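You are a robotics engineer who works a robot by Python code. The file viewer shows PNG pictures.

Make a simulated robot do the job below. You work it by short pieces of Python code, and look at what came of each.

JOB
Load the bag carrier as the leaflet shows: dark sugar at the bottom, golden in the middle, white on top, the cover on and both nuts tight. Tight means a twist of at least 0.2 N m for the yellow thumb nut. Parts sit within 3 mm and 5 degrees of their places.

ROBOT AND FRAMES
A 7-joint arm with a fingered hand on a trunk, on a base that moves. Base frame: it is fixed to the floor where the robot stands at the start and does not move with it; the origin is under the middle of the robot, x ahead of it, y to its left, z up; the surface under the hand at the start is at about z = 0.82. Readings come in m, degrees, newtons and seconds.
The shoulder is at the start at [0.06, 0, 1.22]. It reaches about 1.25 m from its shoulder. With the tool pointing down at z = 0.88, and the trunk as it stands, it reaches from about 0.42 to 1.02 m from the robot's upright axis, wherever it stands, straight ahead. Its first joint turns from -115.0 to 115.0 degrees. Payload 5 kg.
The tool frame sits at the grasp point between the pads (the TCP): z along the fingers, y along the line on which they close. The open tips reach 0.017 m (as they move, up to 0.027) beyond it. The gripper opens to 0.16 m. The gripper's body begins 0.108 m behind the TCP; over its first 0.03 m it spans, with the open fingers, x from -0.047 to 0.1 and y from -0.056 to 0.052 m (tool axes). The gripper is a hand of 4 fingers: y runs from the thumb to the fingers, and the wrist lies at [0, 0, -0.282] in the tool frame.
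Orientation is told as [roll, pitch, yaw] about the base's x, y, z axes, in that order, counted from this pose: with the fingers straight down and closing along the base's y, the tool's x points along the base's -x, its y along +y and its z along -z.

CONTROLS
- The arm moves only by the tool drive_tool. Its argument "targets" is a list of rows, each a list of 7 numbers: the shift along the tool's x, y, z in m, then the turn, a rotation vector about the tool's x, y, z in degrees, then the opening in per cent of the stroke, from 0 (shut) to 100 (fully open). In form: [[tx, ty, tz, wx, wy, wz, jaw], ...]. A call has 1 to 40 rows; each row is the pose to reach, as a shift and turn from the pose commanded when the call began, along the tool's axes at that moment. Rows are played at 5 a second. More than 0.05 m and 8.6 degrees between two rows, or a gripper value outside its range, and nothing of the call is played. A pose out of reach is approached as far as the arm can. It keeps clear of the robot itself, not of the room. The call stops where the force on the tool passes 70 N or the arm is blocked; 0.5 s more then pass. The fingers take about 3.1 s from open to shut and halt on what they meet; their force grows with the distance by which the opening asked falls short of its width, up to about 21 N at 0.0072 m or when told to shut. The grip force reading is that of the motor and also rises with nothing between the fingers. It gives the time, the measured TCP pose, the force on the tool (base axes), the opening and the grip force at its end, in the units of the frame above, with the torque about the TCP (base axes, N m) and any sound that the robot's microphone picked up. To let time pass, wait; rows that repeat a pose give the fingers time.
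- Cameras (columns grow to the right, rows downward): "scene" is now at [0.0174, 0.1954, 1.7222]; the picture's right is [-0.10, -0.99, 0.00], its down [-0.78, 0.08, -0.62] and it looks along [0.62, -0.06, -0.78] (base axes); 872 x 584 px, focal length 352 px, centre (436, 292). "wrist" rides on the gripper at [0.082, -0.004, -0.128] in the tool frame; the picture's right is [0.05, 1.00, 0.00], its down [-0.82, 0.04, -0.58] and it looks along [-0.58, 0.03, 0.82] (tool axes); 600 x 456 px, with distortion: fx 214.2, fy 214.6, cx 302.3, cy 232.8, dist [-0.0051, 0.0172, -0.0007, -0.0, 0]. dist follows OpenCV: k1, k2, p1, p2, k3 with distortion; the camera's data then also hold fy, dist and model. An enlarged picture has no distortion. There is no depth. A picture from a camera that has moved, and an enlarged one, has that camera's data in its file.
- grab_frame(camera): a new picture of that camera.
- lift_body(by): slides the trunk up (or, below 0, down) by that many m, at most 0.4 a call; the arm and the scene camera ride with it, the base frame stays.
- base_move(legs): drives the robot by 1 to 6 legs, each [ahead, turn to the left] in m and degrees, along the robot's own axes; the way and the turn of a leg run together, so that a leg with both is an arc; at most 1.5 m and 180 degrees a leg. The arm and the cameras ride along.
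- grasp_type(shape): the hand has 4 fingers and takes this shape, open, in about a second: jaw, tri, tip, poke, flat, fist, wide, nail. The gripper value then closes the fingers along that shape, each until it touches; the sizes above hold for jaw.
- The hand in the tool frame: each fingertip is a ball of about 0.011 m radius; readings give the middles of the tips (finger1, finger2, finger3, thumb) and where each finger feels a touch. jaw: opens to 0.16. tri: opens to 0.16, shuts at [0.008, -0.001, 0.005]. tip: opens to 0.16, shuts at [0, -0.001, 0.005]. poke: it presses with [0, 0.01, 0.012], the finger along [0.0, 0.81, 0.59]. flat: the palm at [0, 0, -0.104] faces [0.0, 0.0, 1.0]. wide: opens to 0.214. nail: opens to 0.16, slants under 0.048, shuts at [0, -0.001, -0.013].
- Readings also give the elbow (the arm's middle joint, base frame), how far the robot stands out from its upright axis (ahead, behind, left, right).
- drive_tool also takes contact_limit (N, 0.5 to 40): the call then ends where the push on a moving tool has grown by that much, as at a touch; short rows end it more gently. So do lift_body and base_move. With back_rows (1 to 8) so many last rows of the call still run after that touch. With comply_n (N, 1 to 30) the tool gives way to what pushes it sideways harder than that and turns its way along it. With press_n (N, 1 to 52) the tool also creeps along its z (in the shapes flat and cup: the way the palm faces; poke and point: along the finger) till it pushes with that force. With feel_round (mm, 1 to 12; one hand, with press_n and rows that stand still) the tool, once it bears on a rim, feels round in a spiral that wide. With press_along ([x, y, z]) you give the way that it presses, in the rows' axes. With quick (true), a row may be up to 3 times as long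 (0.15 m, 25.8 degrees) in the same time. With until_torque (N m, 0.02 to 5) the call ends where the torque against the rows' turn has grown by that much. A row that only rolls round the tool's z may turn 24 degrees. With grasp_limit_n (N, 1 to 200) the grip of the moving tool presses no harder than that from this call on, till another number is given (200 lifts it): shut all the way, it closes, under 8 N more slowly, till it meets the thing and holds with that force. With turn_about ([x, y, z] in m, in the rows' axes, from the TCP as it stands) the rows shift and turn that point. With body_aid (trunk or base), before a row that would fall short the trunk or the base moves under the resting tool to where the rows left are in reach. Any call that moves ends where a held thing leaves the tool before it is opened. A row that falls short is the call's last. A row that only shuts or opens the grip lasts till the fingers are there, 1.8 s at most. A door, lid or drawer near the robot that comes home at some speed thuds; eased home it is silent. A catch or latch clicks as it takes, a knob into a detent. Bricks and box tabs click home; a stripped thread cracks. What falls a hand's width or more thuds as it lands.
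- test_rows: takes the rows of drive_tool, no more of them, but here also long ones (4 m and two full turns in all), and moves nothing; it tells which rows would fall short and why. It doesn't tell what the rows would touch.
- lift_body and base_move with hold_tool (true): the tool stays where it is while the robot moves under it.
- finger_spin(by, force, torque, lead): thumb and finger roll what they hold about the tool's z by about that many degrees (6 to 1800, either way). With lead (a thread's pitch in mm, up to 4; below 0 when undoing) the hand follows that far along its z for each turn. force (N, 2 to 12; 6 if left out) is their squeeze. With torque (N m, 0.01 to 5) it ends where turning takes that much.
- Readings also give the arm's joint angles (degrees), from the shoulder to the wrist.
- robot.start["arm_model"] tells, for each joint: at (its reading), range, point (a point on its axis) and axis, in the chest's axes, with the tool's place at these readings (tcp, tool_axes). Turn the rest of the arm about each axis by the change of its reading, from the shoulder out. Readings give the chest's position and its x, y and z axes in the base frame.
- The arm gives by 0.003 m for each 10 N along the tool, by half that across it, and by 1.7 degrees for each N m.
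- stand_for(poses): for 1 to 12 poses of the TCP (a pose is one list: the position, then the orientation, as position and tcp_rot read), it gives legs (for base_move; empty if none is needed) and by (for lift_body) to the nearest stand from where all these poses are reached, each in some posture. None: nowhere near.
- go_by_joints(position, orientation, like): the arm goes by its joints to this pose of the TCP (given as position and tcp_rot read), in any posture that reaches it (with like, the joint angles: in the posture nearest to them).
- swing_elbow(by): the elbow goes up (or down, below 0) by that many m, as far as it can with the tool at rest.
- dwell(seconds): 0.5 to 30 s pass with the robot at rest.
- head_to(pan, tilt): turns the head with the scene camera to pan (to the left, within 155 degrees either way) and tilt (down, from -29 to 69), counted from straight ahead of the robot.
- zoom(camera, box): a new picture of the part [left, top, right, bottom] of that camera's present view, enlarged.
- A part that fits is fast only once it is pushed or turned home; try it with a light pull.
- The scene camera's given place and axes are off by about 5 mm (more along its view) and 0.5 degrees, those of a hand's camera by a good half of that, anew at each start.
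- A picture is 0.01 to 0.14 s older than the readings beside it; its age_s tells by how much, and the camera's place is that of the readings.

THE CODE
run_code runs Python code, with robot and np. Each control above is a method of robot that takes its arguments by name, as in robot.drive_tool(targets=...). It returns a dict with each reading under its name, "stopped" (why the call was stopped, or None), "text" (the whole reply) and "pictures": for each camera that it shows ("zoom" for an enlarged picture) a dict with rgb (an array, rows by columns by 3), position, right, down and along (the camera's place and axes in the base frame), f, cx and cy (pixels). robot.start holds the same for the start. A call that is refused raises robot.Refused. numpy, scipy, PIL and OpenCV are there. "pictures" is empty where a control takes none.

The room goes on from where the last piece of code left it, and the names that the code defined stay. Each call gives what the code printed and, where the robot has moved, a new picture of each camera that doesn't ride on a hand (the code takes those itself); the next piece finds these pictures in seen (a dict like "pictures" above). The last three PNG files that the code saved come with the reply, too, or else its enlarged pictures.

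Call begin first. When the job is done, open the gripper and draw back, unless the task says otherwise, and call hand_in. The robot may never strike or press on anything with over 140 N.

Request:
begin()

```text
The code runs in /workdir/runs/start0.
time_s: 0.0
position: [0.6355, -0.0683, 1.1333]
tcp_rot: [0.0, 0.0, -0.1]
wrist_force: [0.1, -0.2, 0.2]
wrist_torque: [-0.03, -0.03, -0.03]
grip_width: 0.1599
finger_force: 0.1
shape: jaw
fingertips: [[0.0297, 0.09, 0.0059], [0.0006, 0.0905, 0.0068], [-0.0301, 0.0901, 0.0066], [0.0001, -0.0925, 0.0049]]
joint angles: [27.6, 20.0, 24.9, 111.8, -10.7, 50.5, -87.2]
elbow: [0.2538, -0.0793, 1.6751]
trunk travel left (down, up): [-0.575, 0.415]
robot x, y, heading: [-0.0004, 0.0012, 0.3]
stands out: [0.69, 0.31, 0.35, 0.35]
chest position: [-0.001, -0.0002, 1.219]
chest axes: [[1.0, 0.0, -0.0001], [0.0, 1.0, 0.0], [0.0001, 0.0, 1.0]]
head pan, tilt: [-5.7, 51.6]
at 0 s; pictures: scene
```

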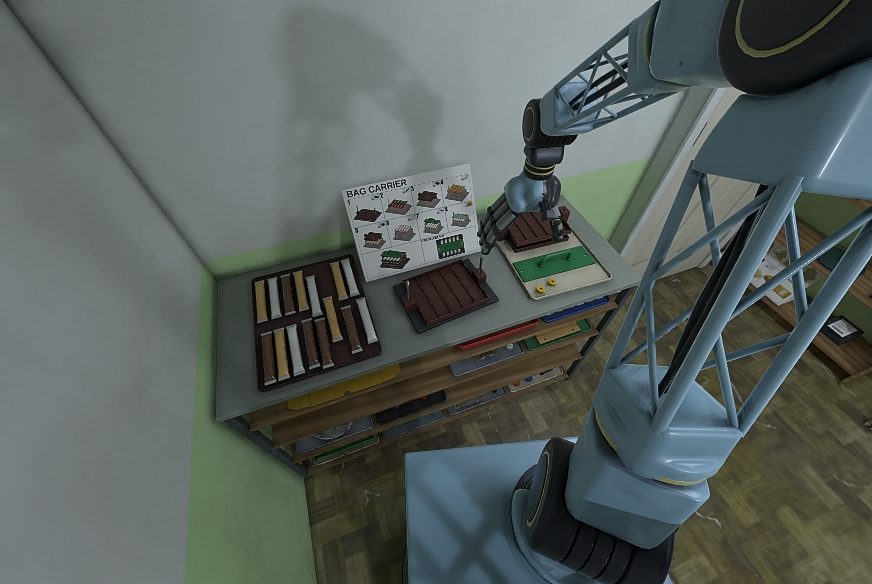

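```python
from PIL import Image
import cv2, json
def save(p,name):
    Image.fromarray(p['rgb']).save(name)
print(robot.start.keys())
print(robot.start['arm_model'])
r=robot.zoom(camera='scene',box=[335,155,495,290]); print(r['text']); save(r['pictures']['zoom'],'a.png'); print(r['pictures']['zoom']['rgb'].shape)
r=robot.zoom(camera='scene',box=[385,190,625,345]); save(r['pictures']['zoom'],'b.png')
r=robot.zoom(camera='scene',box=[230,245,410,400]); save(r['pictures']['zoom'],'c.png')
```

```text
dict_keys(['stopped', 'text', 'time_s', 'position', 'tcp_rot', 'wrist_force', 'wrist_torque', 'grip_width', 'finger_force', 'shape', 'fingertips', 'joint angles', 'elbow', 'trunk travel left (down, up)', 'robot x, y, heading', 'stands out', 'chest position', 'chest axes', 'head pan, tilt', 'pictures', 'arm_model'])
{'at': [27.58, 19.97, 24.91, 111.78, -10.69, 50.47, -87.17], 'range': [[-112.0, 112.0], [-18.0, 155.0], [-147.0, 147.0], [2.0, 147.0], [-164.0, 164.0], [-115.0, 115.0], [-172.0, 172.0]], 'point': [[0.0599, 0.0, -0.0999], [0.0599, 0.0, 0.0001], [0.1052, -0.0237, 0.1408], [0.2521, -0.0799, 0.4559], [0.3931, -0.0809, 0.3948], [0.6345, -0.0687, 0.1954], [0.6345, -0.0687, 0.1254]], 'axis': [[0.0001, 0.0, -1.0], [0.463, 0.8863, 0.0001], [0.3027, -0.1582, 0.9399], [0.0691, 0.9872, 0.1439], [0.7704, 0.0388, -0.6363], [-0.0497, 0.9988, 0.0008], [0.0002, 0.0009, -1.0]], 'slides': [False, False, False, False, False, False, False], 'tcp': [0.6345, -0.0685, -0.0863], 'tool_axes': [[-1.0, -0.0002, -0.0002], [-0.0002, 1.0, 0.0009], [0.0002, 0.0009, -1.0]]}
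4.33 times; it has an f, cx and cy of its own
(584, 872, 3)
at 0 s; pictures: a.png, b.png, c.png
```

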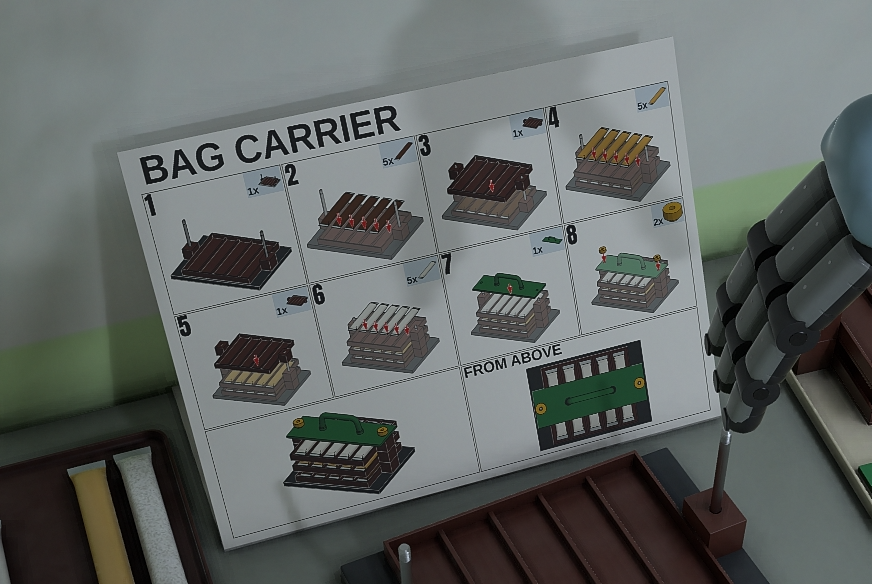

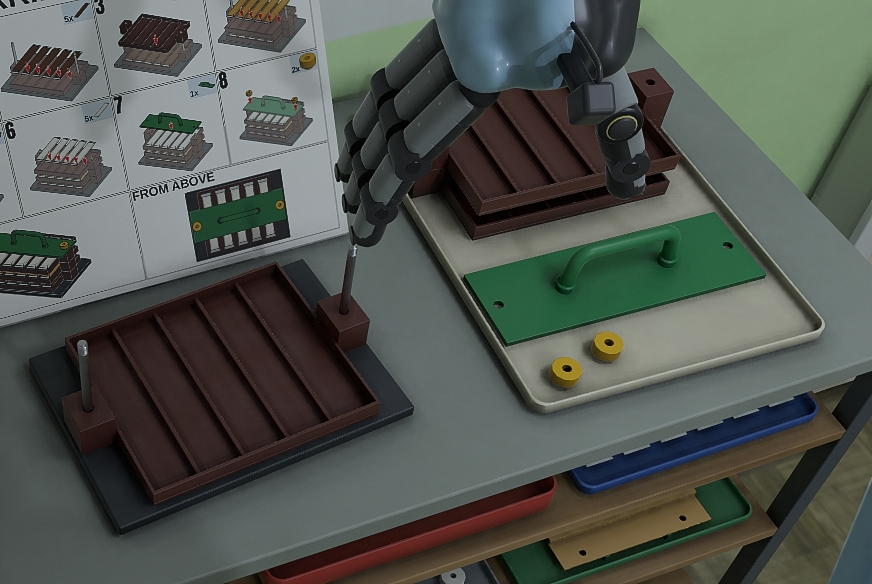

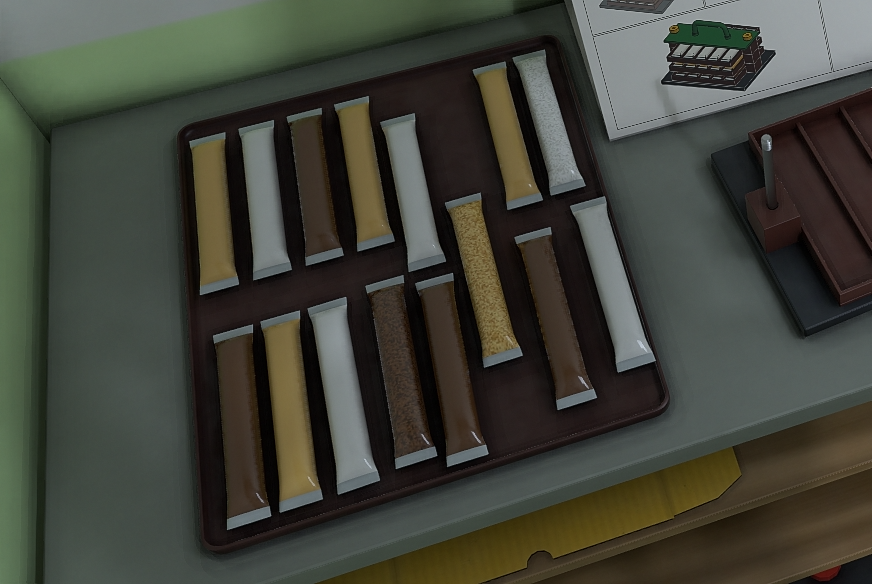

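```python
r=robot.zoom(camera='scene',box=[342,175,422,235]); save(r['pictures']['zoom'],'a.png')
r=robot.zoom(camera='scene',box=[405,165,485,225]); save(r['pictures']['zoom'],'b.png')
r=robot.zoom(camera='scene',box=[370,215,480,280]); save(r['pictures']['zoom'],'c.png')
for k,v in r['pictures']['zoom'].items():
    if k!='rgb': print(k,v)
for k,v in robot.start['pictures']['scene'].items():
    if k!='rgb': print(k,v)
```

```text
position [0.0174 0.1954 1.7222]
right [-0.1001 -0.995   0.    ]
down [-0.7796  0.0784 -0.6213]
along [ 0.6182 -0.0622 -0.7836]
f 2792.7
cx 523.2
cy 644.8
age_s 0.021
position [0.0174 0.1954 1.7222]
right [-0.1001 -0.995   0.    ]
down [-0.7796  0.0784 -0.6213]
along [ 0.6182 -0.0622 -0.7836]
f 352.3
cx 436.0
cy 292.0
age_s 0.021
at 0 s; pictures: a.png, b.png, c.png
```

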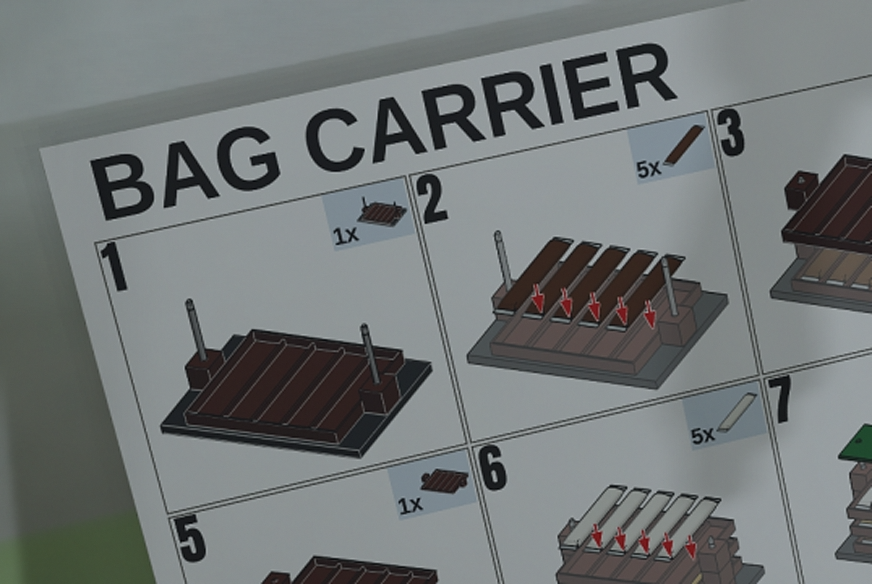

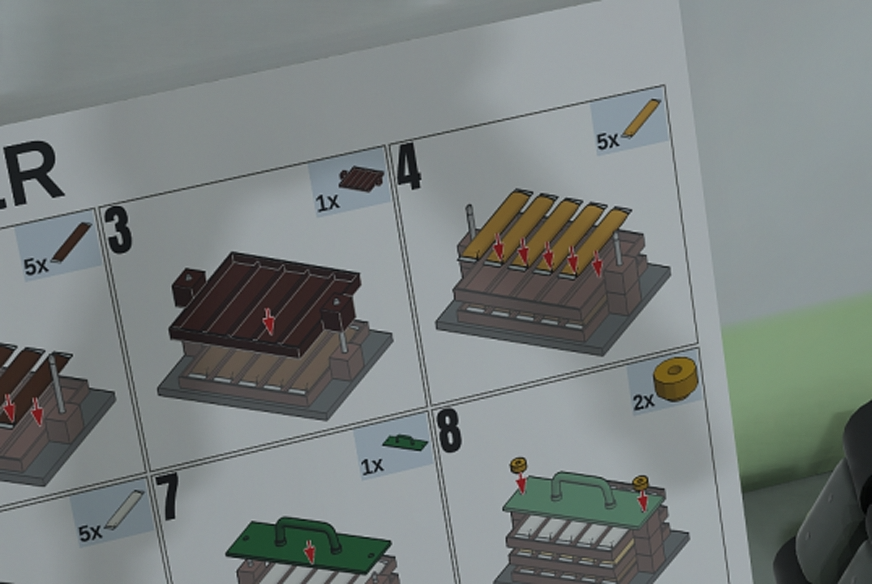

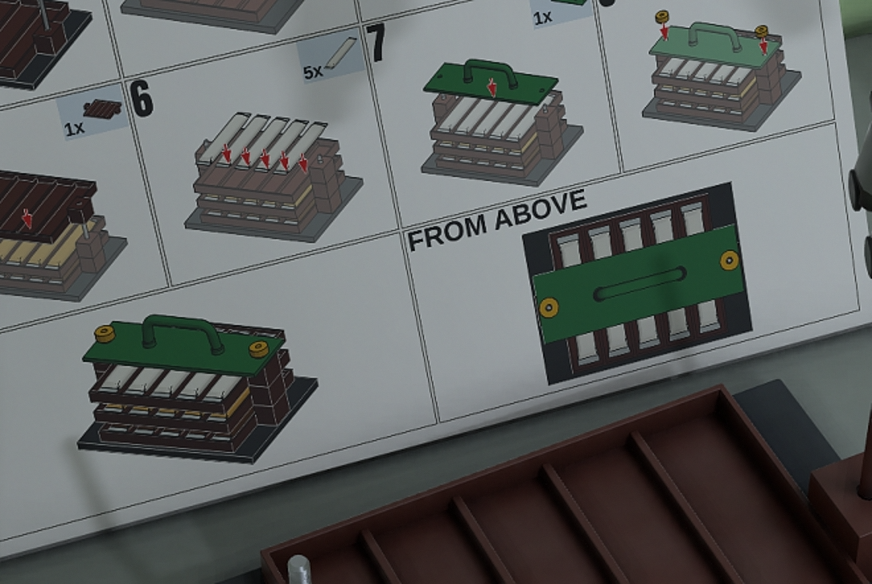

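```python
from scipy.spatial.transform import Rotation as Rot
R0=np.array([[-1,0,0],[0,1,0],[0,0,-1.]])
def rpy2R(rpy): return Rot.from_euler('xyz',rpy,degrees=True).as_matrix()@R0
def R2rpy(R): return Rot.from_matrix(R@R0.T).as_euler('xyz',degrees=True)
def ray(p,u,v):
    if 'dist' in p and p['dist'] is not None:
        K=np.array([[p['f'],0,p['cx']],[0,p.get('fy',p['f']),p['cy']],[0,0,1]])
        x,y=cv2.undistortPoints(np.array([[[u,v]]],float),K,np.array(p['dist'],float))[0,0]
    else:
        x=(u-p['cx'])/p['f']; y=(v-p['cy'])/p['f']
    d=x*np.array(p['right'])+y*np.array(p['down'])+np.array(p['along'])
    return np.array(p['position'],float),d/np.linalg.norm(d)
def onz(p,u,v,z):
    o,d=ray(p,u,v); return o+d*(z-o[2])/d[2]
def proj(p,P):
    P=np.atleast_2d(P)-np.array(p['position'])
    c=np.stack([P@np.array(p['right']),P@np.array(p['down']),P@np.array(p['along'])],1)
    if 'dist' in p and p['dist'] is not None:
        K=np.array([[p['f'],0,p['cx']],[0,p.get('fy',p['f']),p['cy']],[0,0,1]])
        return cv2.projectPoints(c,np.zeros(3),np.zeros(3),K,np.array(p['dist'],float))[0][:,0]
    return np.stack([p['cx']+p['f']*c[:,0]/c[:,2],p['cy']+p['f']*c[:,1]/c[:,2]],1)
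def tri(obs):
    A=np.zeros((3,3));b=np.zeros(3);rs=[]
    for p,u,v in obs:
        o,d=ray(p,u,v);M=np.eye(3)-np.outer(d,d);A+=M;b+=M@o;rs.append((o,M))
    X=np.linalg.solve(A,b)
    return X,[round(float(np.linalg.norm(M@(X-o))),4) for o,M in rs]
np.set_printoptions(precision=4,suppress=True)
s0=robot.start['pictures']['scene']
for n,(u,v) in dict(tabFL=(216,421),tabFR=(640,283),tabBL=(217,279),trayFL=(260,391),trayFR=(382,353),trayBL=(252,279),trayBR=(355,254),baseFL=(418,334),baseFR=(499,300),baseBL=(393,286),baseBR=(467,259),nut1=(540,290),nut2=(552,283),leafL=(366,282),leafR=(481,252)).items():
    print(n,onz(s0,u,v,0.82))
r=robot.grab_frame(camera='wrist'); w0=r['pictures']['wrist']; save(w0,'a.png'); print({k:v for k,v in w0.items() if k!='rgb'}); print(r['text'])
```

```text
tabFL [0.3701 0.7199 0.82  ]
tabFR [ 0.6992 -0.5571  0.82  ]
tabBL [0.8585 0.8518 0.82  ]
trayFL [0.4403 0.6256 0.82  ]
trayFR [0.5221 0.3006 0.82  ]
trayBL [0.8467 0.7346 0.82  ]
trayBR [0.9306 0.3945 0.82  ]
baseFL [0.5753 0.1933 0.82  ]
baseFR [ 0.6763 -0.0742  0.82  ]
baseBL [0.7687 0.263  0.82  ]
baseBR [0.8661 0.     0.82  ]
nut1 [ 0.7033 -0.2168  0.82  ]
nut2 [ 0.7286 -0.2651  0.82  ]
leafL [0.795  0.3524 0.82  ]
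leafR [ 0.8954 -0.0554  0.82  ]
{'position': array([ 0.5542, -0.0719,  1.26  ]), 'right': array([-0.0519,  0.9987,  0.0013]), 'down': array([0.8152, 0.0416, 0.5777]), 'along': array([ 0.5769,  0.031 , -0.8163]), 'f': 214.2, 'cx': 302.3, 'cy': 232.8, 'fy': 214.6, 'dist': array([-0.0051,  0.0172, -0.0007, -0.    ,  0.    ]), 'model': 'radial', 'age_s': 0.018}
taken
at 0 s; pictures: a.png
```

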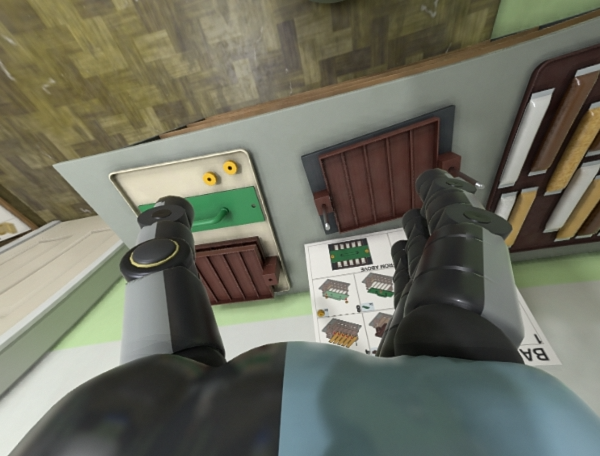

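```python
S={'r':robot.start,'jaw':100.0}
def upd(r):
    if 'position' in r: S['r']=r
    return r
def pos(): return np.array(S['r']['position'],float)
def Rnow(): return rpy2R(S['r']['tcp_rot'])
def brief(r=None):
    r=r or S['r']
    print('t',r.get('time_s'),'pos',r['position'],'rot',r['tcp_rot'],'F',r['wrist_force'],'T',r['wrist_torque'],'w',r['grip_width'],'ff',r['finger_force'],'stop',r['stopped'])
    known={'stopped','text','time_s','position','tcp_rot','wrist_force','wrist_torque','grip_width','finger_force','shape','fingertips','joint angles','elbow','trunk travel left (down, up)','robot x, y, heading','stands out','chest position','chest axes','head pan, tilt','pictures','arm_model'}
    ex={k:v for k,v in r.items() if k not in known}
    if ex: print('   ',ex)
def rows_to(P,R=None,jaw=None,step=0.04,astep=7,nmin=1,P0=None,Rs=None):
    P0=pos() if P0 is None else P0; Rs=Rnow() if Rs is None else Rs
    R=Rs if R is None else R
    jaw=S['jaw'] if jaw is None else jaw
    d=Rs.T@(np.array(P,float)-P0); w=Rot.from_matrix(Rs.T@R).as_rotvec(degrees=True)
    n=int(max(nmin,np.ceil(np.linalg.norm(d)/step),np.ceil(np.linalg.norm(w)/astep)))
    return [[*map(float,d*(i+1)/n),*map(float,w*(i+1)/n),float(jaw)] for i in range(n)]
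def goto(P,rpy=None,jaw=None,step=0.04,astep=7,hold=0,v=True,**kw):
    R=None if rpy is None else (rpy2R(rpy) if np.ndim(rpy)==1 else rpy)
    rows=rows_to(P,R,jaw,step,astep)
    if len(rows)+hold>40: raise ValueError('too many rows %d'%len(rows))
    rows+= [rows[-1]]*hold
    r=upd(robot.drive_tool(targets=rows,**kw))
    if jaw is not None: S['jaw']=jaw
    if v or r['stopped']: brief(r)
    return r
def shape(s):
    r=upd(robot.grasp_type(shape=s)); S['jaw']=100.; return r
def wpic(): return robot.grab_frame(camera='wrist')['pictures']['wrist']
def spic(): return robot.grab_frame(camera='scene')['pictures']['scene']
def zoom(cam,box): return robot.zoom(camera=cam,box=[int(round(b)) for b in box])['pictures']['zoom']
print(robot.stand_for(poses=[[0.78,0.68,0.85,0,0,15],[0.5,0.58,0.85,0,0,15],[0.85,0.4,0.85,0,0,15],[0.72,0.1,0.85,0,0,20],[0.72,-0.24,0.85,0,0,20],[0.92,-0.22,0.85,0,0,20],[0.78,0.68,1.05,0,0,15]])['text'])
r=shape('nail'); print(r['text'])
save(zoom('scene',[440,150,600,290]),'a.png')
r=goto(pos(),jaw=25,hold=8); print(r['text'])
save(zoom('scene',[440,150,600,290]),'b.png')
save(wpic(),'c.png')
```

```text
legs: [[0.0, 45.0], [0.2121, 0.0], [0.0, -45.0]]
by: 0.0
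time_s: 0.9
position: [0.6355, -0.0683, 1.1333]
tcp_rot: [0.1, 0.0, -0.1]
wrist_force: [0.4, 0.4, 0.5]
wrist_torque: [-0.01, 0.0, 0.0]
grip_width: 0.1599
finger_force: 0.0
shape: nail
fingertips: [[0.0298, 0.123, -0.0139], [0.0006, 0.0905, 0.0068], [-0.0308, 0.1246, -0.0143], [-0.0003, -0.0931, 0.0037]]
joint angles: [27.6, 20.0, 24.9, 111.8, -10.7, 50.5, -87.2]
elbow: [0.2538, -0.0793, 1.6751]
trunk travel left (down, up): [-0.575, 0.415]
robot x, y, heading: [-0.0004, 0.0012, 0.3]
stands out: [0.69, 0.31, 0.35, 0.35]
chest position: [-0.001, -0.0002, 1.219]
chest axes: [[1.0, 0.0, -0.0001], [0.0, 1.0, 0.0], [0.0001, 0.0, 1.0]]
head pan, tilt: [-5.7, 51.6]
t 5.5 pos [0.6355, -0.0683, 1.1333] rot [0.0, 0.0, -0.1] F [-0.1, -0.1, 0.0] T [0.0, 0.01, -0.02] w 0.0395 ff 0.0 stop None
    {'mean force': [0.07, 0.0, 0.04], "joints allow a turn about the tool's z of": [320.0, -130.0]}
time_s: 5.5
position: [0.6355, -0.0683, 1.1333]
tcp_rot: [0.0, 0.0, -0.1]
wrist_force: [-0.1, -0.1, 0.0]
mean force: [0.07, 0.0, 0.04]
wrist_torque: [0.0, 0.01, -0.02]
grip_width: 0.0395
finger_force: 0.0
shape: nail
fingertips: [[0.0304, 0.124, -0.0146], [0.0001, 0.0301, -0.0124], [-0.0302, 0.1234, -0.0159], [-0.0005, -0.0336, -0.0142]]
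joint angles: [27.6, 20.0, 24.9, 111.8, -10.7, 50.5, -87.2]
elbow: [0.2538, -0.0793, 1.6751]
joints allow a turn about the tool's z of: [320.0, -130.0]
trunk travel left (down, up): [-0.575, 0.415]
robot x, y, heading: [-0.0004, 0.0012, 0.3]
stands out: [0.69, 0.31, 0.35, 0.35]
chest position: [-0.001, -0.0002, 1.219]
chest axes: [[1.0, 0.0, -0.0001], [0.0, 1.0, 0.0], [0.0001, 0.0, 1.0]]
head pan, tilt: [-5.7, 51.6]
at 5 s; pictures: scene, a.png, b.png, c.png
```

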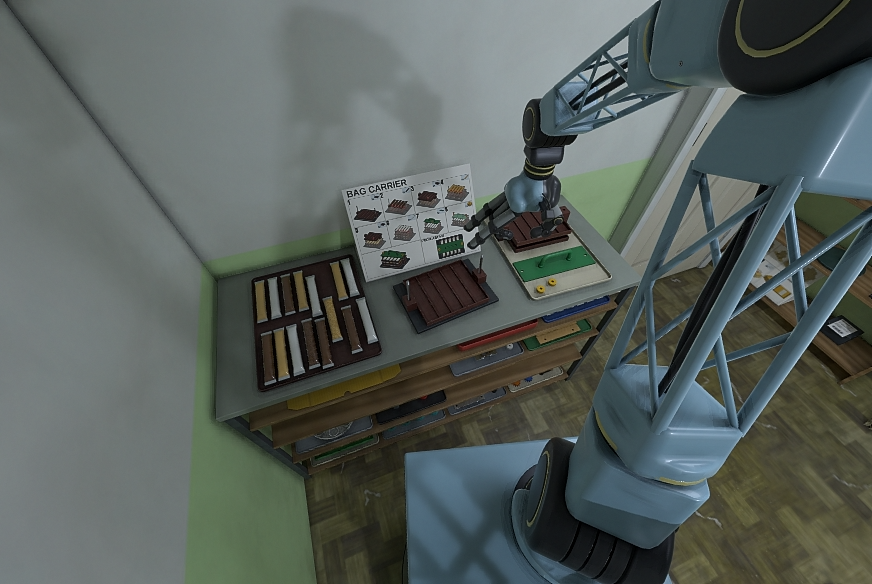

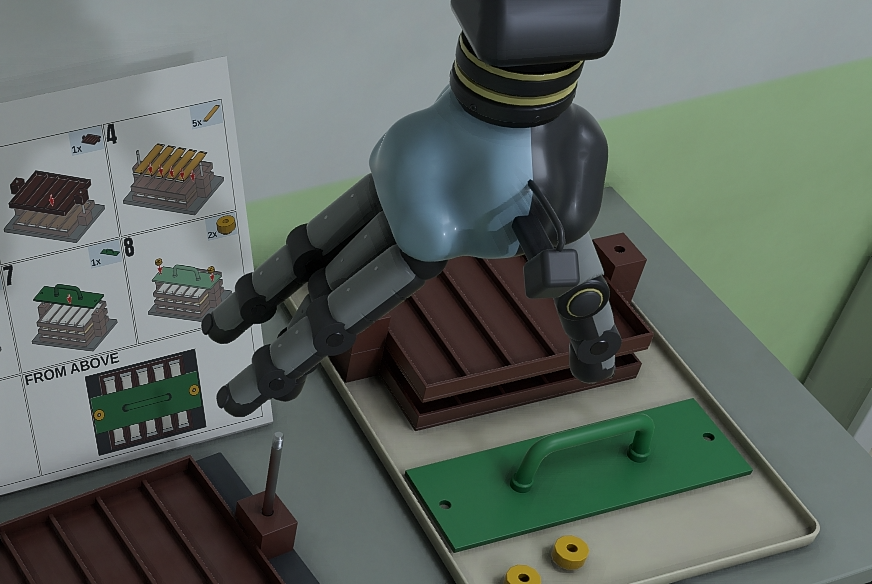

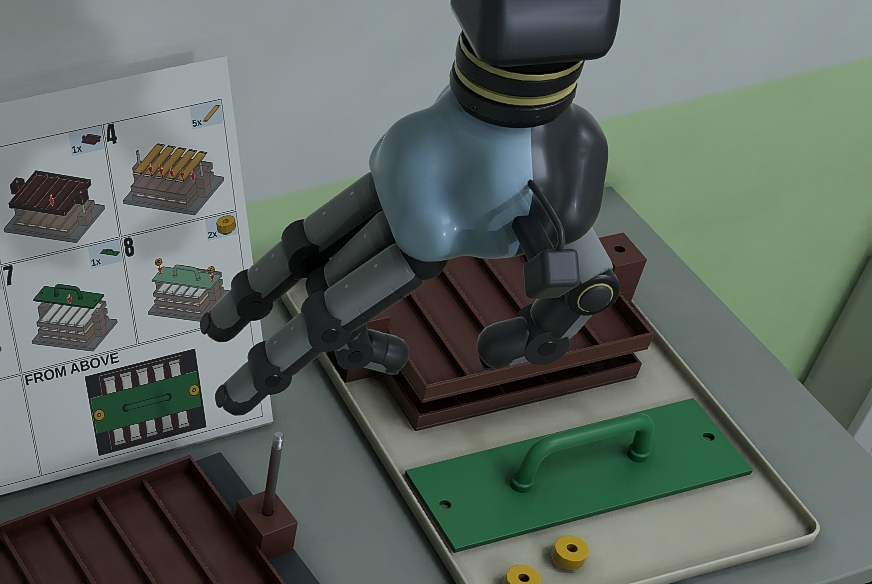

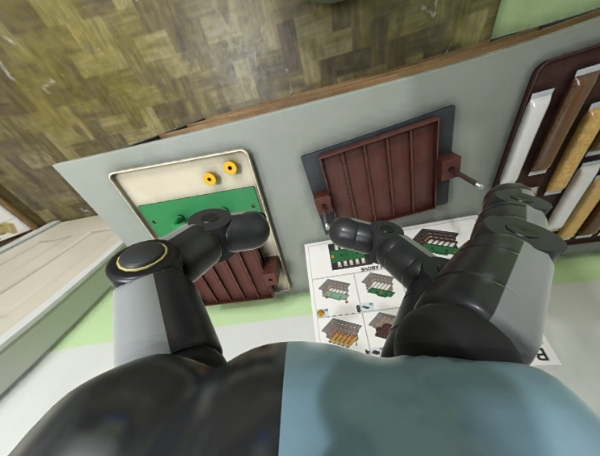

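```python
r=upd(robot.base_move(legs=[[0,14.4],[0.08,0]])); print(r['text'])
r=shape('tip')
r=goto(pos(),jaw=25,hold=8); print(r['text'])
save(wpic(),'c.png')
print(robot.stand_for(poses=[[0.78,0.70,0.85,0,0,15],[0.5,0.58,0.85,0,0,15],[0.85,0.4,0.85,0,0,15],[0.72,0.1,0.85,0,0,20],[0.72,-0.24,0.85,0,0,20],[0.92,-0.22,0.85,0,0,20],[0.78,0.70,1.0,0,0,15]])['text'])
```

```text
time_s: 7.5
position: [0.7075, 0.1137, 1.1353]
tcp_rot: [0.0, 0.0, 14.6]
wrist_force: [-0.9, -0.1, 0.0]
wrist_torque: [0.02, -0.04, 0.01]
grip_width: 0.0395
finger_force: 0.0
shape: nail
fingertips: [[0.0304, 0.124, -0.0146], [-0.0004, 0.0309, -0.0114], [-0.0302, 0.1234, -0.0159], [-0.0005, -0.0336, -0.0142]]
joint angles: [27.5, 20.0, 24.9, 111.8, -10.7, 50.5, -87.1]
elbow: [0.3431, 0.0071, 1.6754]
trunk travel left (down, up): [-0.575, 0.415]
robot x, y, heading: [0.08, 0.0244, 14.4]
stands out: [0.688, 0.31, 0.35, 0.35]
chest position: [0.0781, 0.0205, 1.2194]
chest axes: [[0.968, 0.251, 0.0011], [-0.251, 0.968, 0.0], [-0.0011, -0.0003, 1.0]]
head pan, tilt: [-5.7, 51.6]
t 12.7 pos [0.7099, 0.1135, 1.1333] rot [0.0, 0.0, 14.7] F [-0.3, -0.2, -0.4] T [-0.04, 0.01, -0.02] w 0.04 ff 0.2 stop None
    {'mean force': [-0.02, -0.19, -0.01], "joints allow a turn about the tool's z of": [320.0, -130.0]}
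time_s: 12.7
position: [0.7099, 0.1135, 1.1333]
tcp_rot: [0.0, 0.0, 14.7]
wrist_force: [-0.3, -0.2, -0.4]
mean force: [-0.02, -0.19, -0.01]
wrist_torque: [-0.04, 0.01, -0.02]
grip_width: 0.04
finger_force: 0.2
shape: tip
fingertips: [[0.0302, 0.1247, -0.0149], [-0.001, 0.0301, 0.006], [-0.0301, 0.1259, -0.0155], [0.0002, -0.032, 0.004]]
joint angles: [27.6, 20.0, 24.9, 111.8, -10.7, 50.5, -87.1]
elbow: [0.3431, 0.0071, 1.6754]
joints allow a turn about the tool's z of: [320.0, -130.0]
trunk travel left (down, up): [-0.575, 0.415]
robot x, y, heading: [0.0801, 0.0244, 14.4]
stands out: [0.69, 0.31, 0.35, 0.35]
chest position: [0.0798, 0.0197, 1.2194]
chest axes: [[0.968, 0.251, -0.0001], [-0.251, 0.968, 0.0], [0.0001, 0.0, 1.0]]
head pan, tilt: [-5.7, 51.6]
legs: [[0.0, 45.0], [0.1061, 0.0], [0.0, -45.0]]
by: 0.0
at 13 s; pictures: scene, c.png
```

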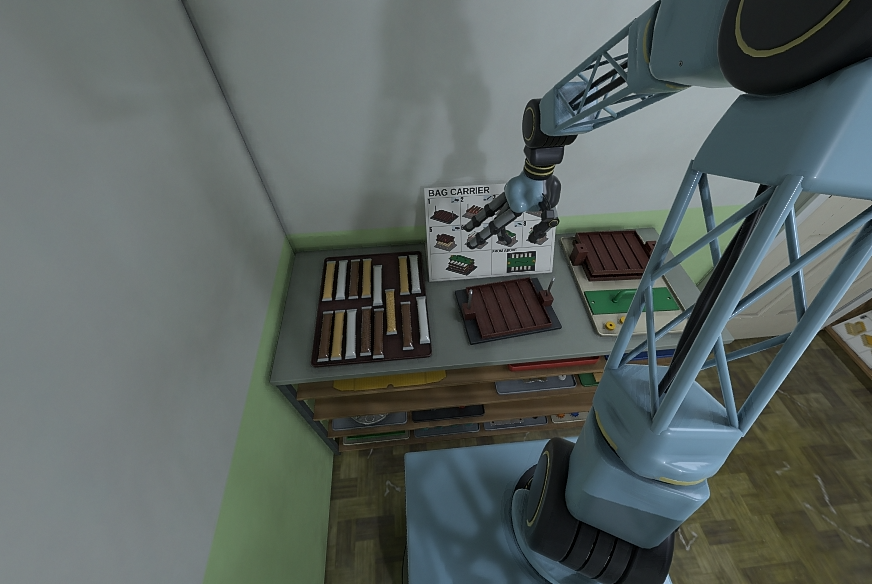

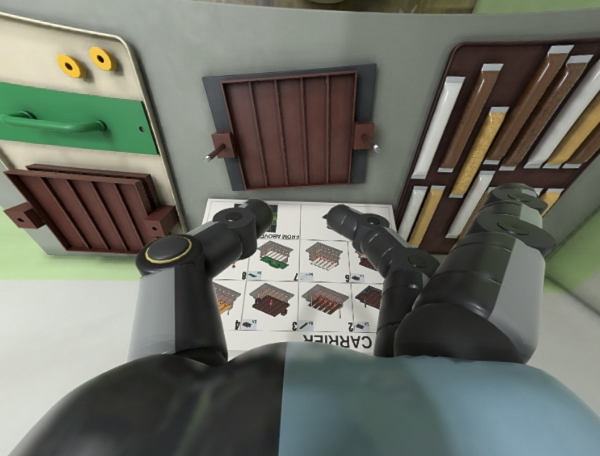

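```python
w1=wpic(); s1=seen['scene']
print('rodR',tri([(w0,327,226),(w1,207,157),(s1,551.5,279.5),(s0,482,257)]))
print('rodL',tri([(w0,481,186),(w1,378,148),(s1,470.5,289),(s0,407.5,284)]))
print('leaf top L',tri([(s1,424,188),(s0,341,190)]))
print('leaf bot L',tri([(s1,429,282),(s0,366,282),(w1,392,205)]))
print('leaf bot R',tri([(s1,553,272),(s0,481,252),(w1,208,198),(w0,304,244)]))
print('baseFL',tri([(s1,470,344),(s0,418,334),(w1,376,64),(w0,454,105)]))
print('nut1',tri([(s1,610,325),(s0,540,290),(w1,101,57),(w0,231,167)]))
shape('jaw')
save(zoom('scene',[440,255,580,350]),'a.png')
save(zoom('scene',[280,240,460,375]),'b.png')
save(zoom('wrist',[190,50,400,200]),'c.png')
```

```text
rodR (array([ 0.7633, -0.0186,  0.9356]), [0.0036, 0.0018, 0.0019, 0.0043])
rodL (array([0.6745, 0.2133, 0.9453]), [0.0006, 0.0018, 0.0049, 0.0054])
leaf top L (array([0.8988, 0.381 , 1.1113]), [0.0, 0.0])
leaf bot L (array([0.7903, 0.3527, 0.8253]), [0.0022, 0.0012, 0.0026])
leaf bot R (array([ 0.8999, -0.0528,  0.8204]), [0.0058, 0.0047, 0.006, 0.0039])
baseFL (array([0.5768, 0.1956, 0.8203]), [0.0004, 0.0028, 0.002, 0.0014])
nut1 (array([ 0.7048, -0.2152,  0.822 ]), [0.0029, 0.0027, 0.0011, 0.0048])
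at 14 s; pictures: scene, a.png, b.png, c.png
```

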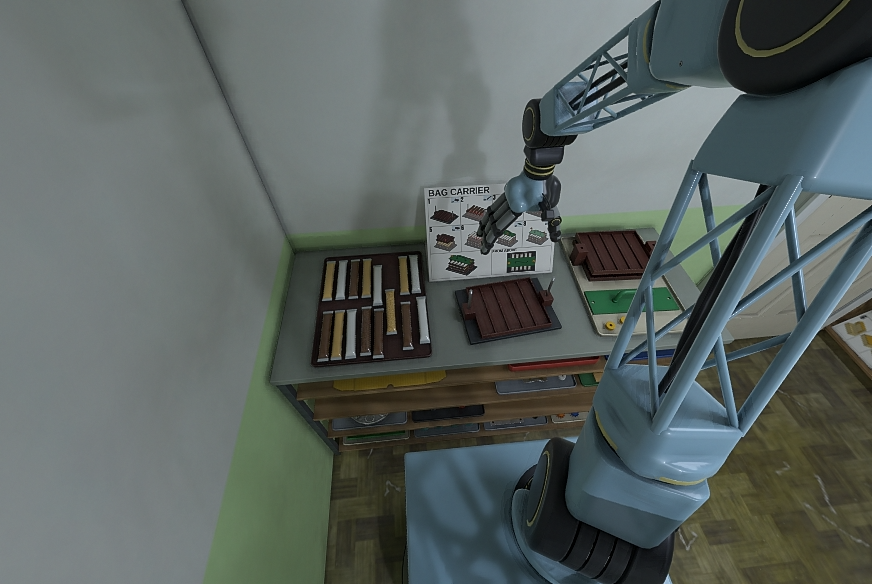

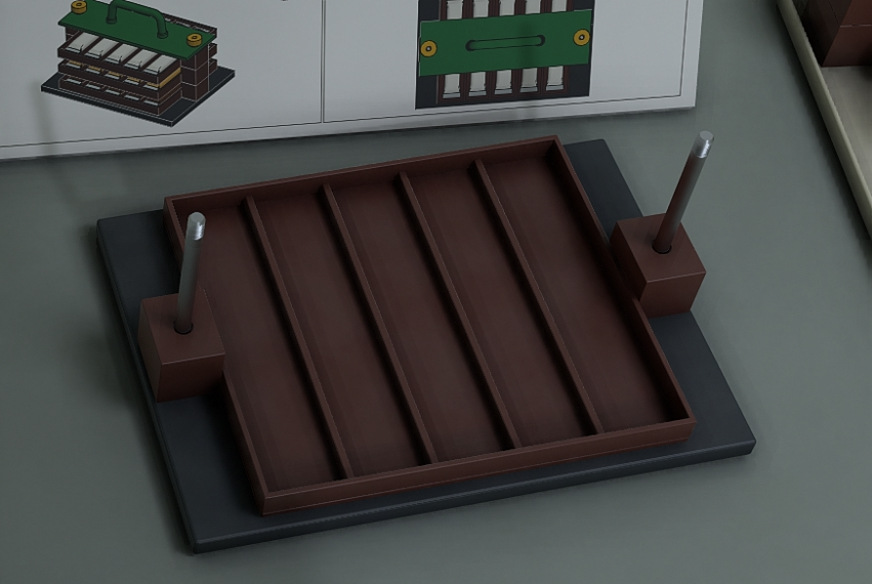

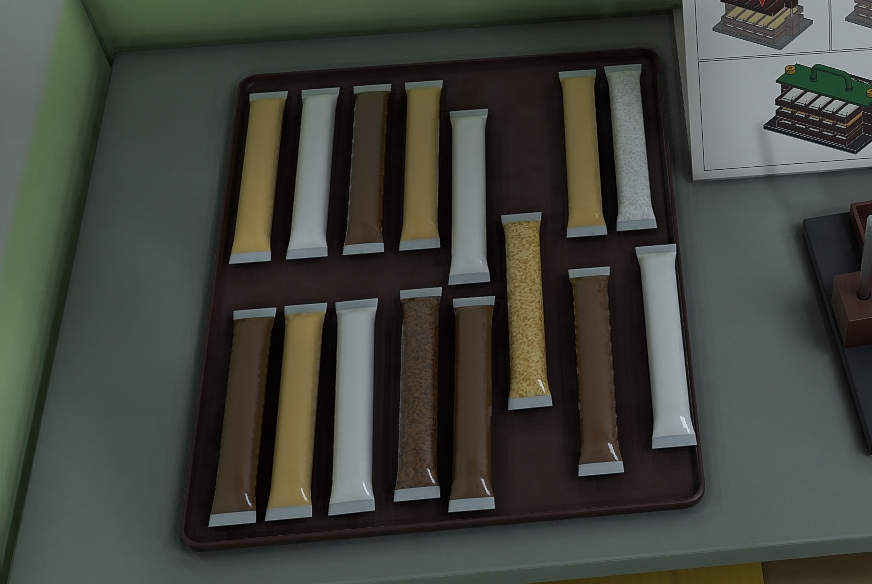

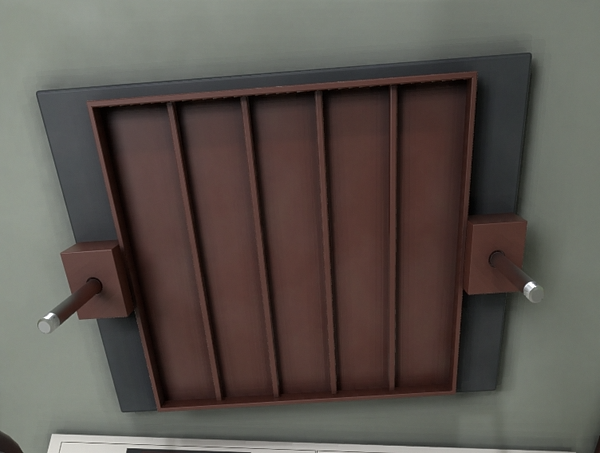

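```python
TY=14.4
def Rz(a): return Rot.from_euler('z',a,degrees=True).as_matrix()
def T2B(d,l,z): return Rz(TY)@np.array([d,l,z],float)
def B2T(P): return Rz(-TY)@np.array(P,float)
def ori(yaw,pitch=0,roll=0):  # tilt in the yawed frame
    return Rz(yaw)@Rot.from_euler('xy',[roll,pitch],degrees=True).as_matrix()@R0
def camR(p): return np.stack([p['right'],p['down'],p['along']],1).astype(float)
w=wpic()
print(Rnow().T@(w['position']-pos())); print(Rnow().T@camR(w))
def wz(P,half=0.15,base=None):
    # zoom of the wrist camera round world point P (half = half width in m)
    b=base or wpic(); u,v=proj(b,P)[0]; dist=np.linalg.norm(np.array(P)-b['position'])
    hw=min(300,max(50,214*half/dist)); hh=hw*456/600
    u=np.clip(u,hw,600-hw); v=np.clip(v,hh,456-hh)
    z=zoom('wrist',[u-hw,v-hh,u+hw,v+hh]); z['tcp']=pos(); z['R']=Rnow(); return z
cal=[]
poses=[(0.72,-0.06,1.08,14,0,0),(0.70,-0.06,1.04,14,20,0),(0.66,-0.06,1.08,14,-15,0),(0.70,0.04,1.08,-30,0,0),(0.72,0.08,1.10,-70,0,0),(0.72,-0.06,1.10,14,0,20),(0.72,-0.06,1.10,14,0,-20),(0.70,-0.16,1.08,60,0,0),(0.72,-0.20,1.10,100,0,0)]
for d,l,z,yw,pt,rl in poses:
    goto(T2B(d,l,z),ori(yw,pt,rl),hold=2)
    b=wpic(); b['tcp']=pos(); b['R']=Rnow()
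    zs=[wz(T2B(0.88,-0.07,0.9),0.2,b),wz(T2B(0.72,-0.08,0.84),0.17,b)]
    cal.append((b,zs))
def mont(ps,name,cols=3,scale=0.6):
    ims=[cv2.resize(p['rgb'] if isinstance(p,dict) else p,None,fx=scale,fy=scale,interpolation=cv2.INTER_AREA) for p in ps]
    h=max(i.shape[0] for i in ims); w=max(i.shape[1] for i in ims); rws=(len(ims)+cols-1)//cols
    M=np.zeros((h*rws,w*cols,3),np.uint8)
    for k,i in enumerate(ims): M[(k//cols)*h:(k//cols)*h+i.shape[0],(k%cols)*w:(k%cols)*w+i.shape[1]]=i
    Image.fromarray(M).save(name)
mont([c[1][0] for c in cal],'a.png'); mont([c[1][1] for c in cal],'b.png')
print({k:v for k,v in cal[0][1][0].items() if k!='rgb'})
```

```text
[ 0.0798 -0.0038 -0.1276]
[[ 0.0514 -0.8146 -0.5778]
 [ 0.9987  0.0415  0.0302]
 [-0.0006 -0.5786  0.8156]]
t 14.6 pos [0.7117, 0.1199, 1.0782] rot [0.0, -0.2, 14.0] F [-0.4, -0.4, -0.1] T [0.0, 0.0, 0.02] w 0.1597 ff 0.0 stop None
    {'mean force': [0.49, -0.1, -0.94], "joints allow a turn about the tool's z of": [320.0, -130.0]}
t 15.7 pos [0.6924, 0.119, 1.0427] rot [0.0, 20.3, 14.1] F [-0.1, -0.1, 0.5] T [0.01, -0.02, 0.0] w 0.1597 ff 0.1 stop None
    {'mean force': [0.14, -0.27, -0.11], "joints allow a turn about the tool's z of": [320.0, -130.0]}
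t 17.6 pos [0.6539, 0.1038, 1.0791] rot [0.0, -15.1, 13.8] F [0.2, -0.2, 0.4] T [0.02, -0.04, -0.01] w 0.1597 ff 0.0 stop None
    {'mean force': [0.33, -0.13, -0.06], "joints allow a turn about the tool's z of": [330.0, -140.0]}
t 19.6 pos [0.6687, 0.2124, 1.0801] rot [0.2, 0.2, -30.2] F [0.9, 0.5, -0.2] T [0.03, 0.02, 0.0] w 0.1597 ff 0.0 stop None
    {'mean force': [0.04, -0.19, 0.54], "joints allow a turn about the tool's z of": [270.0, -190.0]}
t 21.5 pos [0.6768, 0.2569, 1.1001] rot [-0.1, -0.3, -69.7] F [-0.9, -0.3, 0.0] T [0.01, -0.04, 0.02] w 0.1597 ff 0.1 stop None
    {'mean force': [-0.38, 0.05, -0.18], "joints allow a turn about the tool's z of": [220.0, -230.0]}
t 24.6 pos [0.7131, 0.1216, 1.0999] rot [20.0, 0.1, 14.2] F [0.6, -0.4, 0.4] T [-0.01, 0.01, -0.01] w 0.1597 ff 0.0 stop None
    {'mean force': [0.03, 0.27, -0.04], "joints allow a turn about the tool's z of": [330.0, -130.0]}
t 26.5 pos [0.7128, 0.1211, 1.0999] rot [-19.9, 0.0, 13.9] F [0.6, 0.2, 0.0] T [0.02, -0.02, 0.01] w 0.1597 ff 0.0 stop None
    {'mean force': [-0.34, -0.09, 0.05], "joints allow a turn about the tool's z of": [320.0, -120.0]}
t 28.8 pos [0.719, 0.0197, 1.0803] rot [0.1, -0.3, 59.8] F [0.0, -0.3, -0.3] T [0.02, 0.04, 0.0] w 0.1597 ff 0.1 stop None
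    {'mean force': [-0.02, -0.6, -0.3], "joints allow a turn about the tool's z of": [360.0, -80.0]}
t 30.5 pos [0.7452, -0.0151, 1.1001] rot [0.1, 0.4, 99.9] F [0.0, 0.4, 0.1] T [-0.03, -0.05, -0.02] w 0.1597 ff 0.1 stop None
    {'mean force': [-0.1, -0.18, 0.29], "joints allow a turn about the tool's z of": [360.0, -30.0]}
{'position': array([0.6341, 0.0962, 1.2061]), 'right': array([-0.2897,  0.9571,  0.001 ]), 'down': array([0.7816, 0.2359, 0.5774]), 'along': array([ 0.5524,  0.1681, -0.8165]), 'f': 585.6, 'cx': 323.9, 'cy': 195.9, 'age_s': 0.02, 'tcp': array([0.7117, 0.1199, 1.0782]), 'R': array([[-0.9703, -0.2419,  0.0034],
       [-0.2419,  0.9703,  0.0008],
       [-0.0035,  0.    , -1.    ]])}
at 30 s; pictures: scene, a.png, b.png
```

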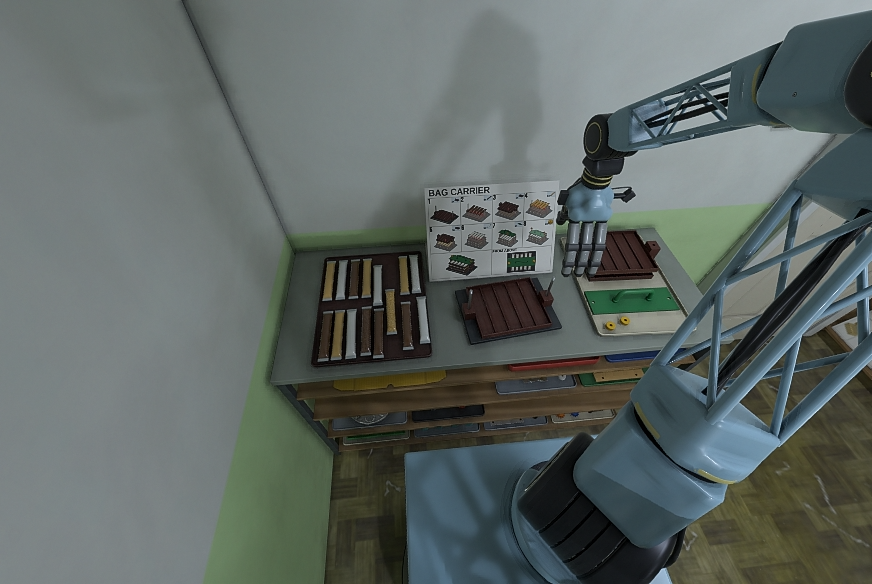

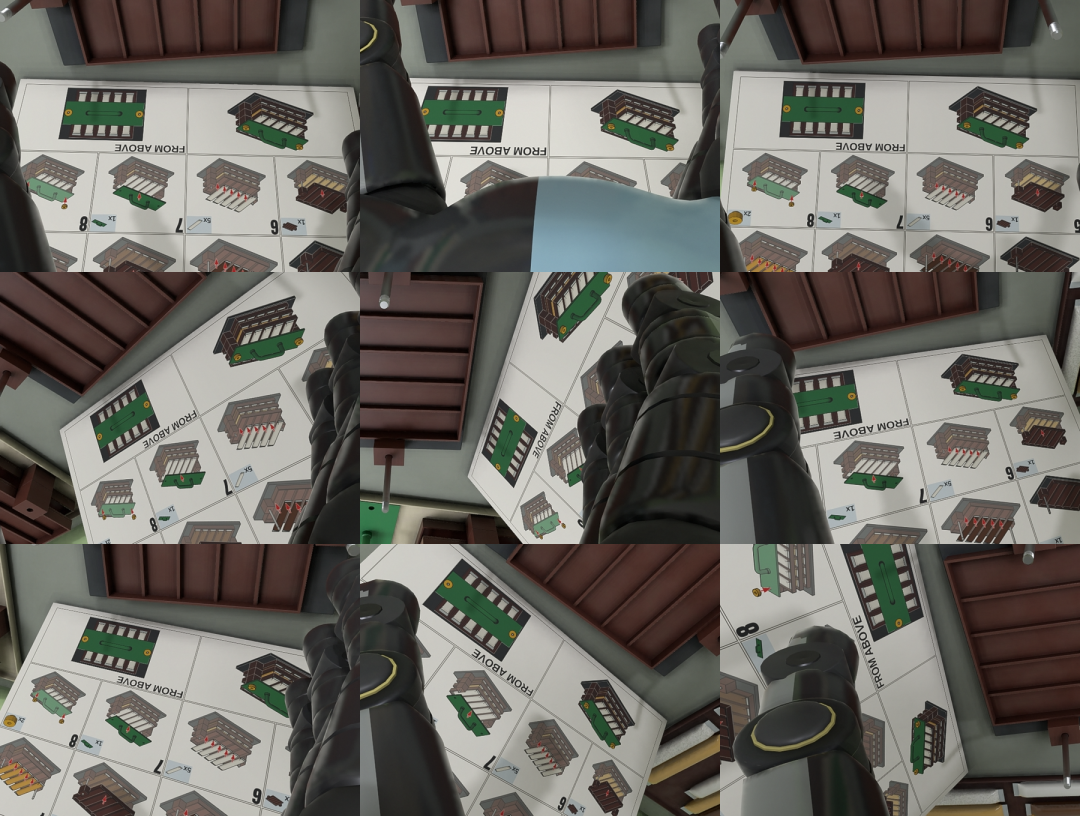

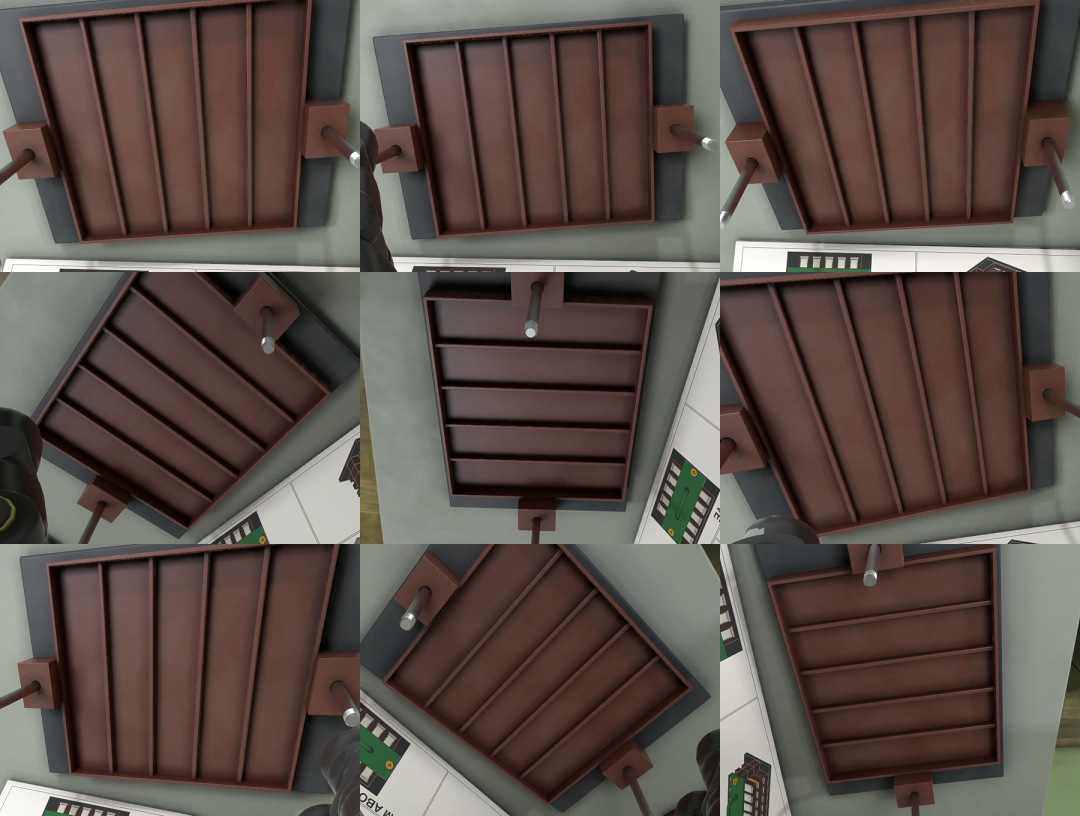

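```python
from scipy.optimize import least_squares
sz=[zoom('scene',[420,178,565,285])]
save(sz[0],'c.png')
LO=np.array([0.7903,0.3527,0.822]); LX=np.array([0.8999,-0.0528,0.822])-LO; LX/=np.linalg.norm(LX)
LY=np.array([0.8988,0.381,1.1113])-LO; LY-=LX*(LY@LX); LY/=np.linalg.norm(LY)
res=0.0005
def rect(p,O,X,Y,W,H,res,interp=cv2.INTER_CUBIC):
    uu,vv=np.meshgrid(np.arange(int(W/res)),np.arange(int(H/res)))
    P=O+uu[...,None]*res*X+vv[...,None]*res*Y
    q=proj(p,P.reshape(-1,3)).reshape(uu.shape+(2,)).astype(np.float32)
    return cv2.remap(p['rgb'],q[...,0],q[...,1],interp),q
O=LO+LY*0.31
views=[c[1][0] for c in cal]+sz
rs=[rect(p,O,LX,-LY,0.42,0.32,res) for p in views]
mont([r[0] for r in rs],'a.png',cols=4,scale=0.4)
gs=[cv2.cvtColor(r[0],cv2.COLOR_RGB2GRAY) for r in rs]
sift=cv2.SIFT_create()
kd=[sift.detectAndCompute(g,None) for g in gs]
ref=len(views)-1
Hs=[]
for i in range(len(views)):
    m=cv2.BFMatcher().knnMatch(kd[ref][1],kd[i][1],k=2)
    g=[a for a,b in m if a.distance<0.8*b.distance]
    A=np.float32([kd[ref][0][a.queryIdx].pt for a in g]);B=np.float32([kd[i][0][a.trainIdx].pt for a in g])
    ok=np.linalg.norm(A-B,axis=1)<60
    H,inl=cv2.findHomography(A[ok],B[ok],cv2.RANSAC,1.5); Hs.append(H)
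    print(i,len(g),inl.sum(),np.median((B-A)[ok][inl[:,0]>0],0))
```

```text
0 598 306 [-3.4013 -2.1172]
1 406 170 [-8.2047 -3.5185]
2 584 300 [-4.8501  1.7269]
3 546 258 [-18.8389  -0.1419]
4 398 163 [-27.5052  -6.5879]
5 590 291 [ 0.4142 -4.6272]
6 562 284 [-8.2843 -4.9245]
7 436 208 [ 6.0006 -7.9608]
8 408 120 [  8.9694 -15.0047]
9 1593 1593 [0. 0.]
at 30 s; pictures: c.png, a.png
```

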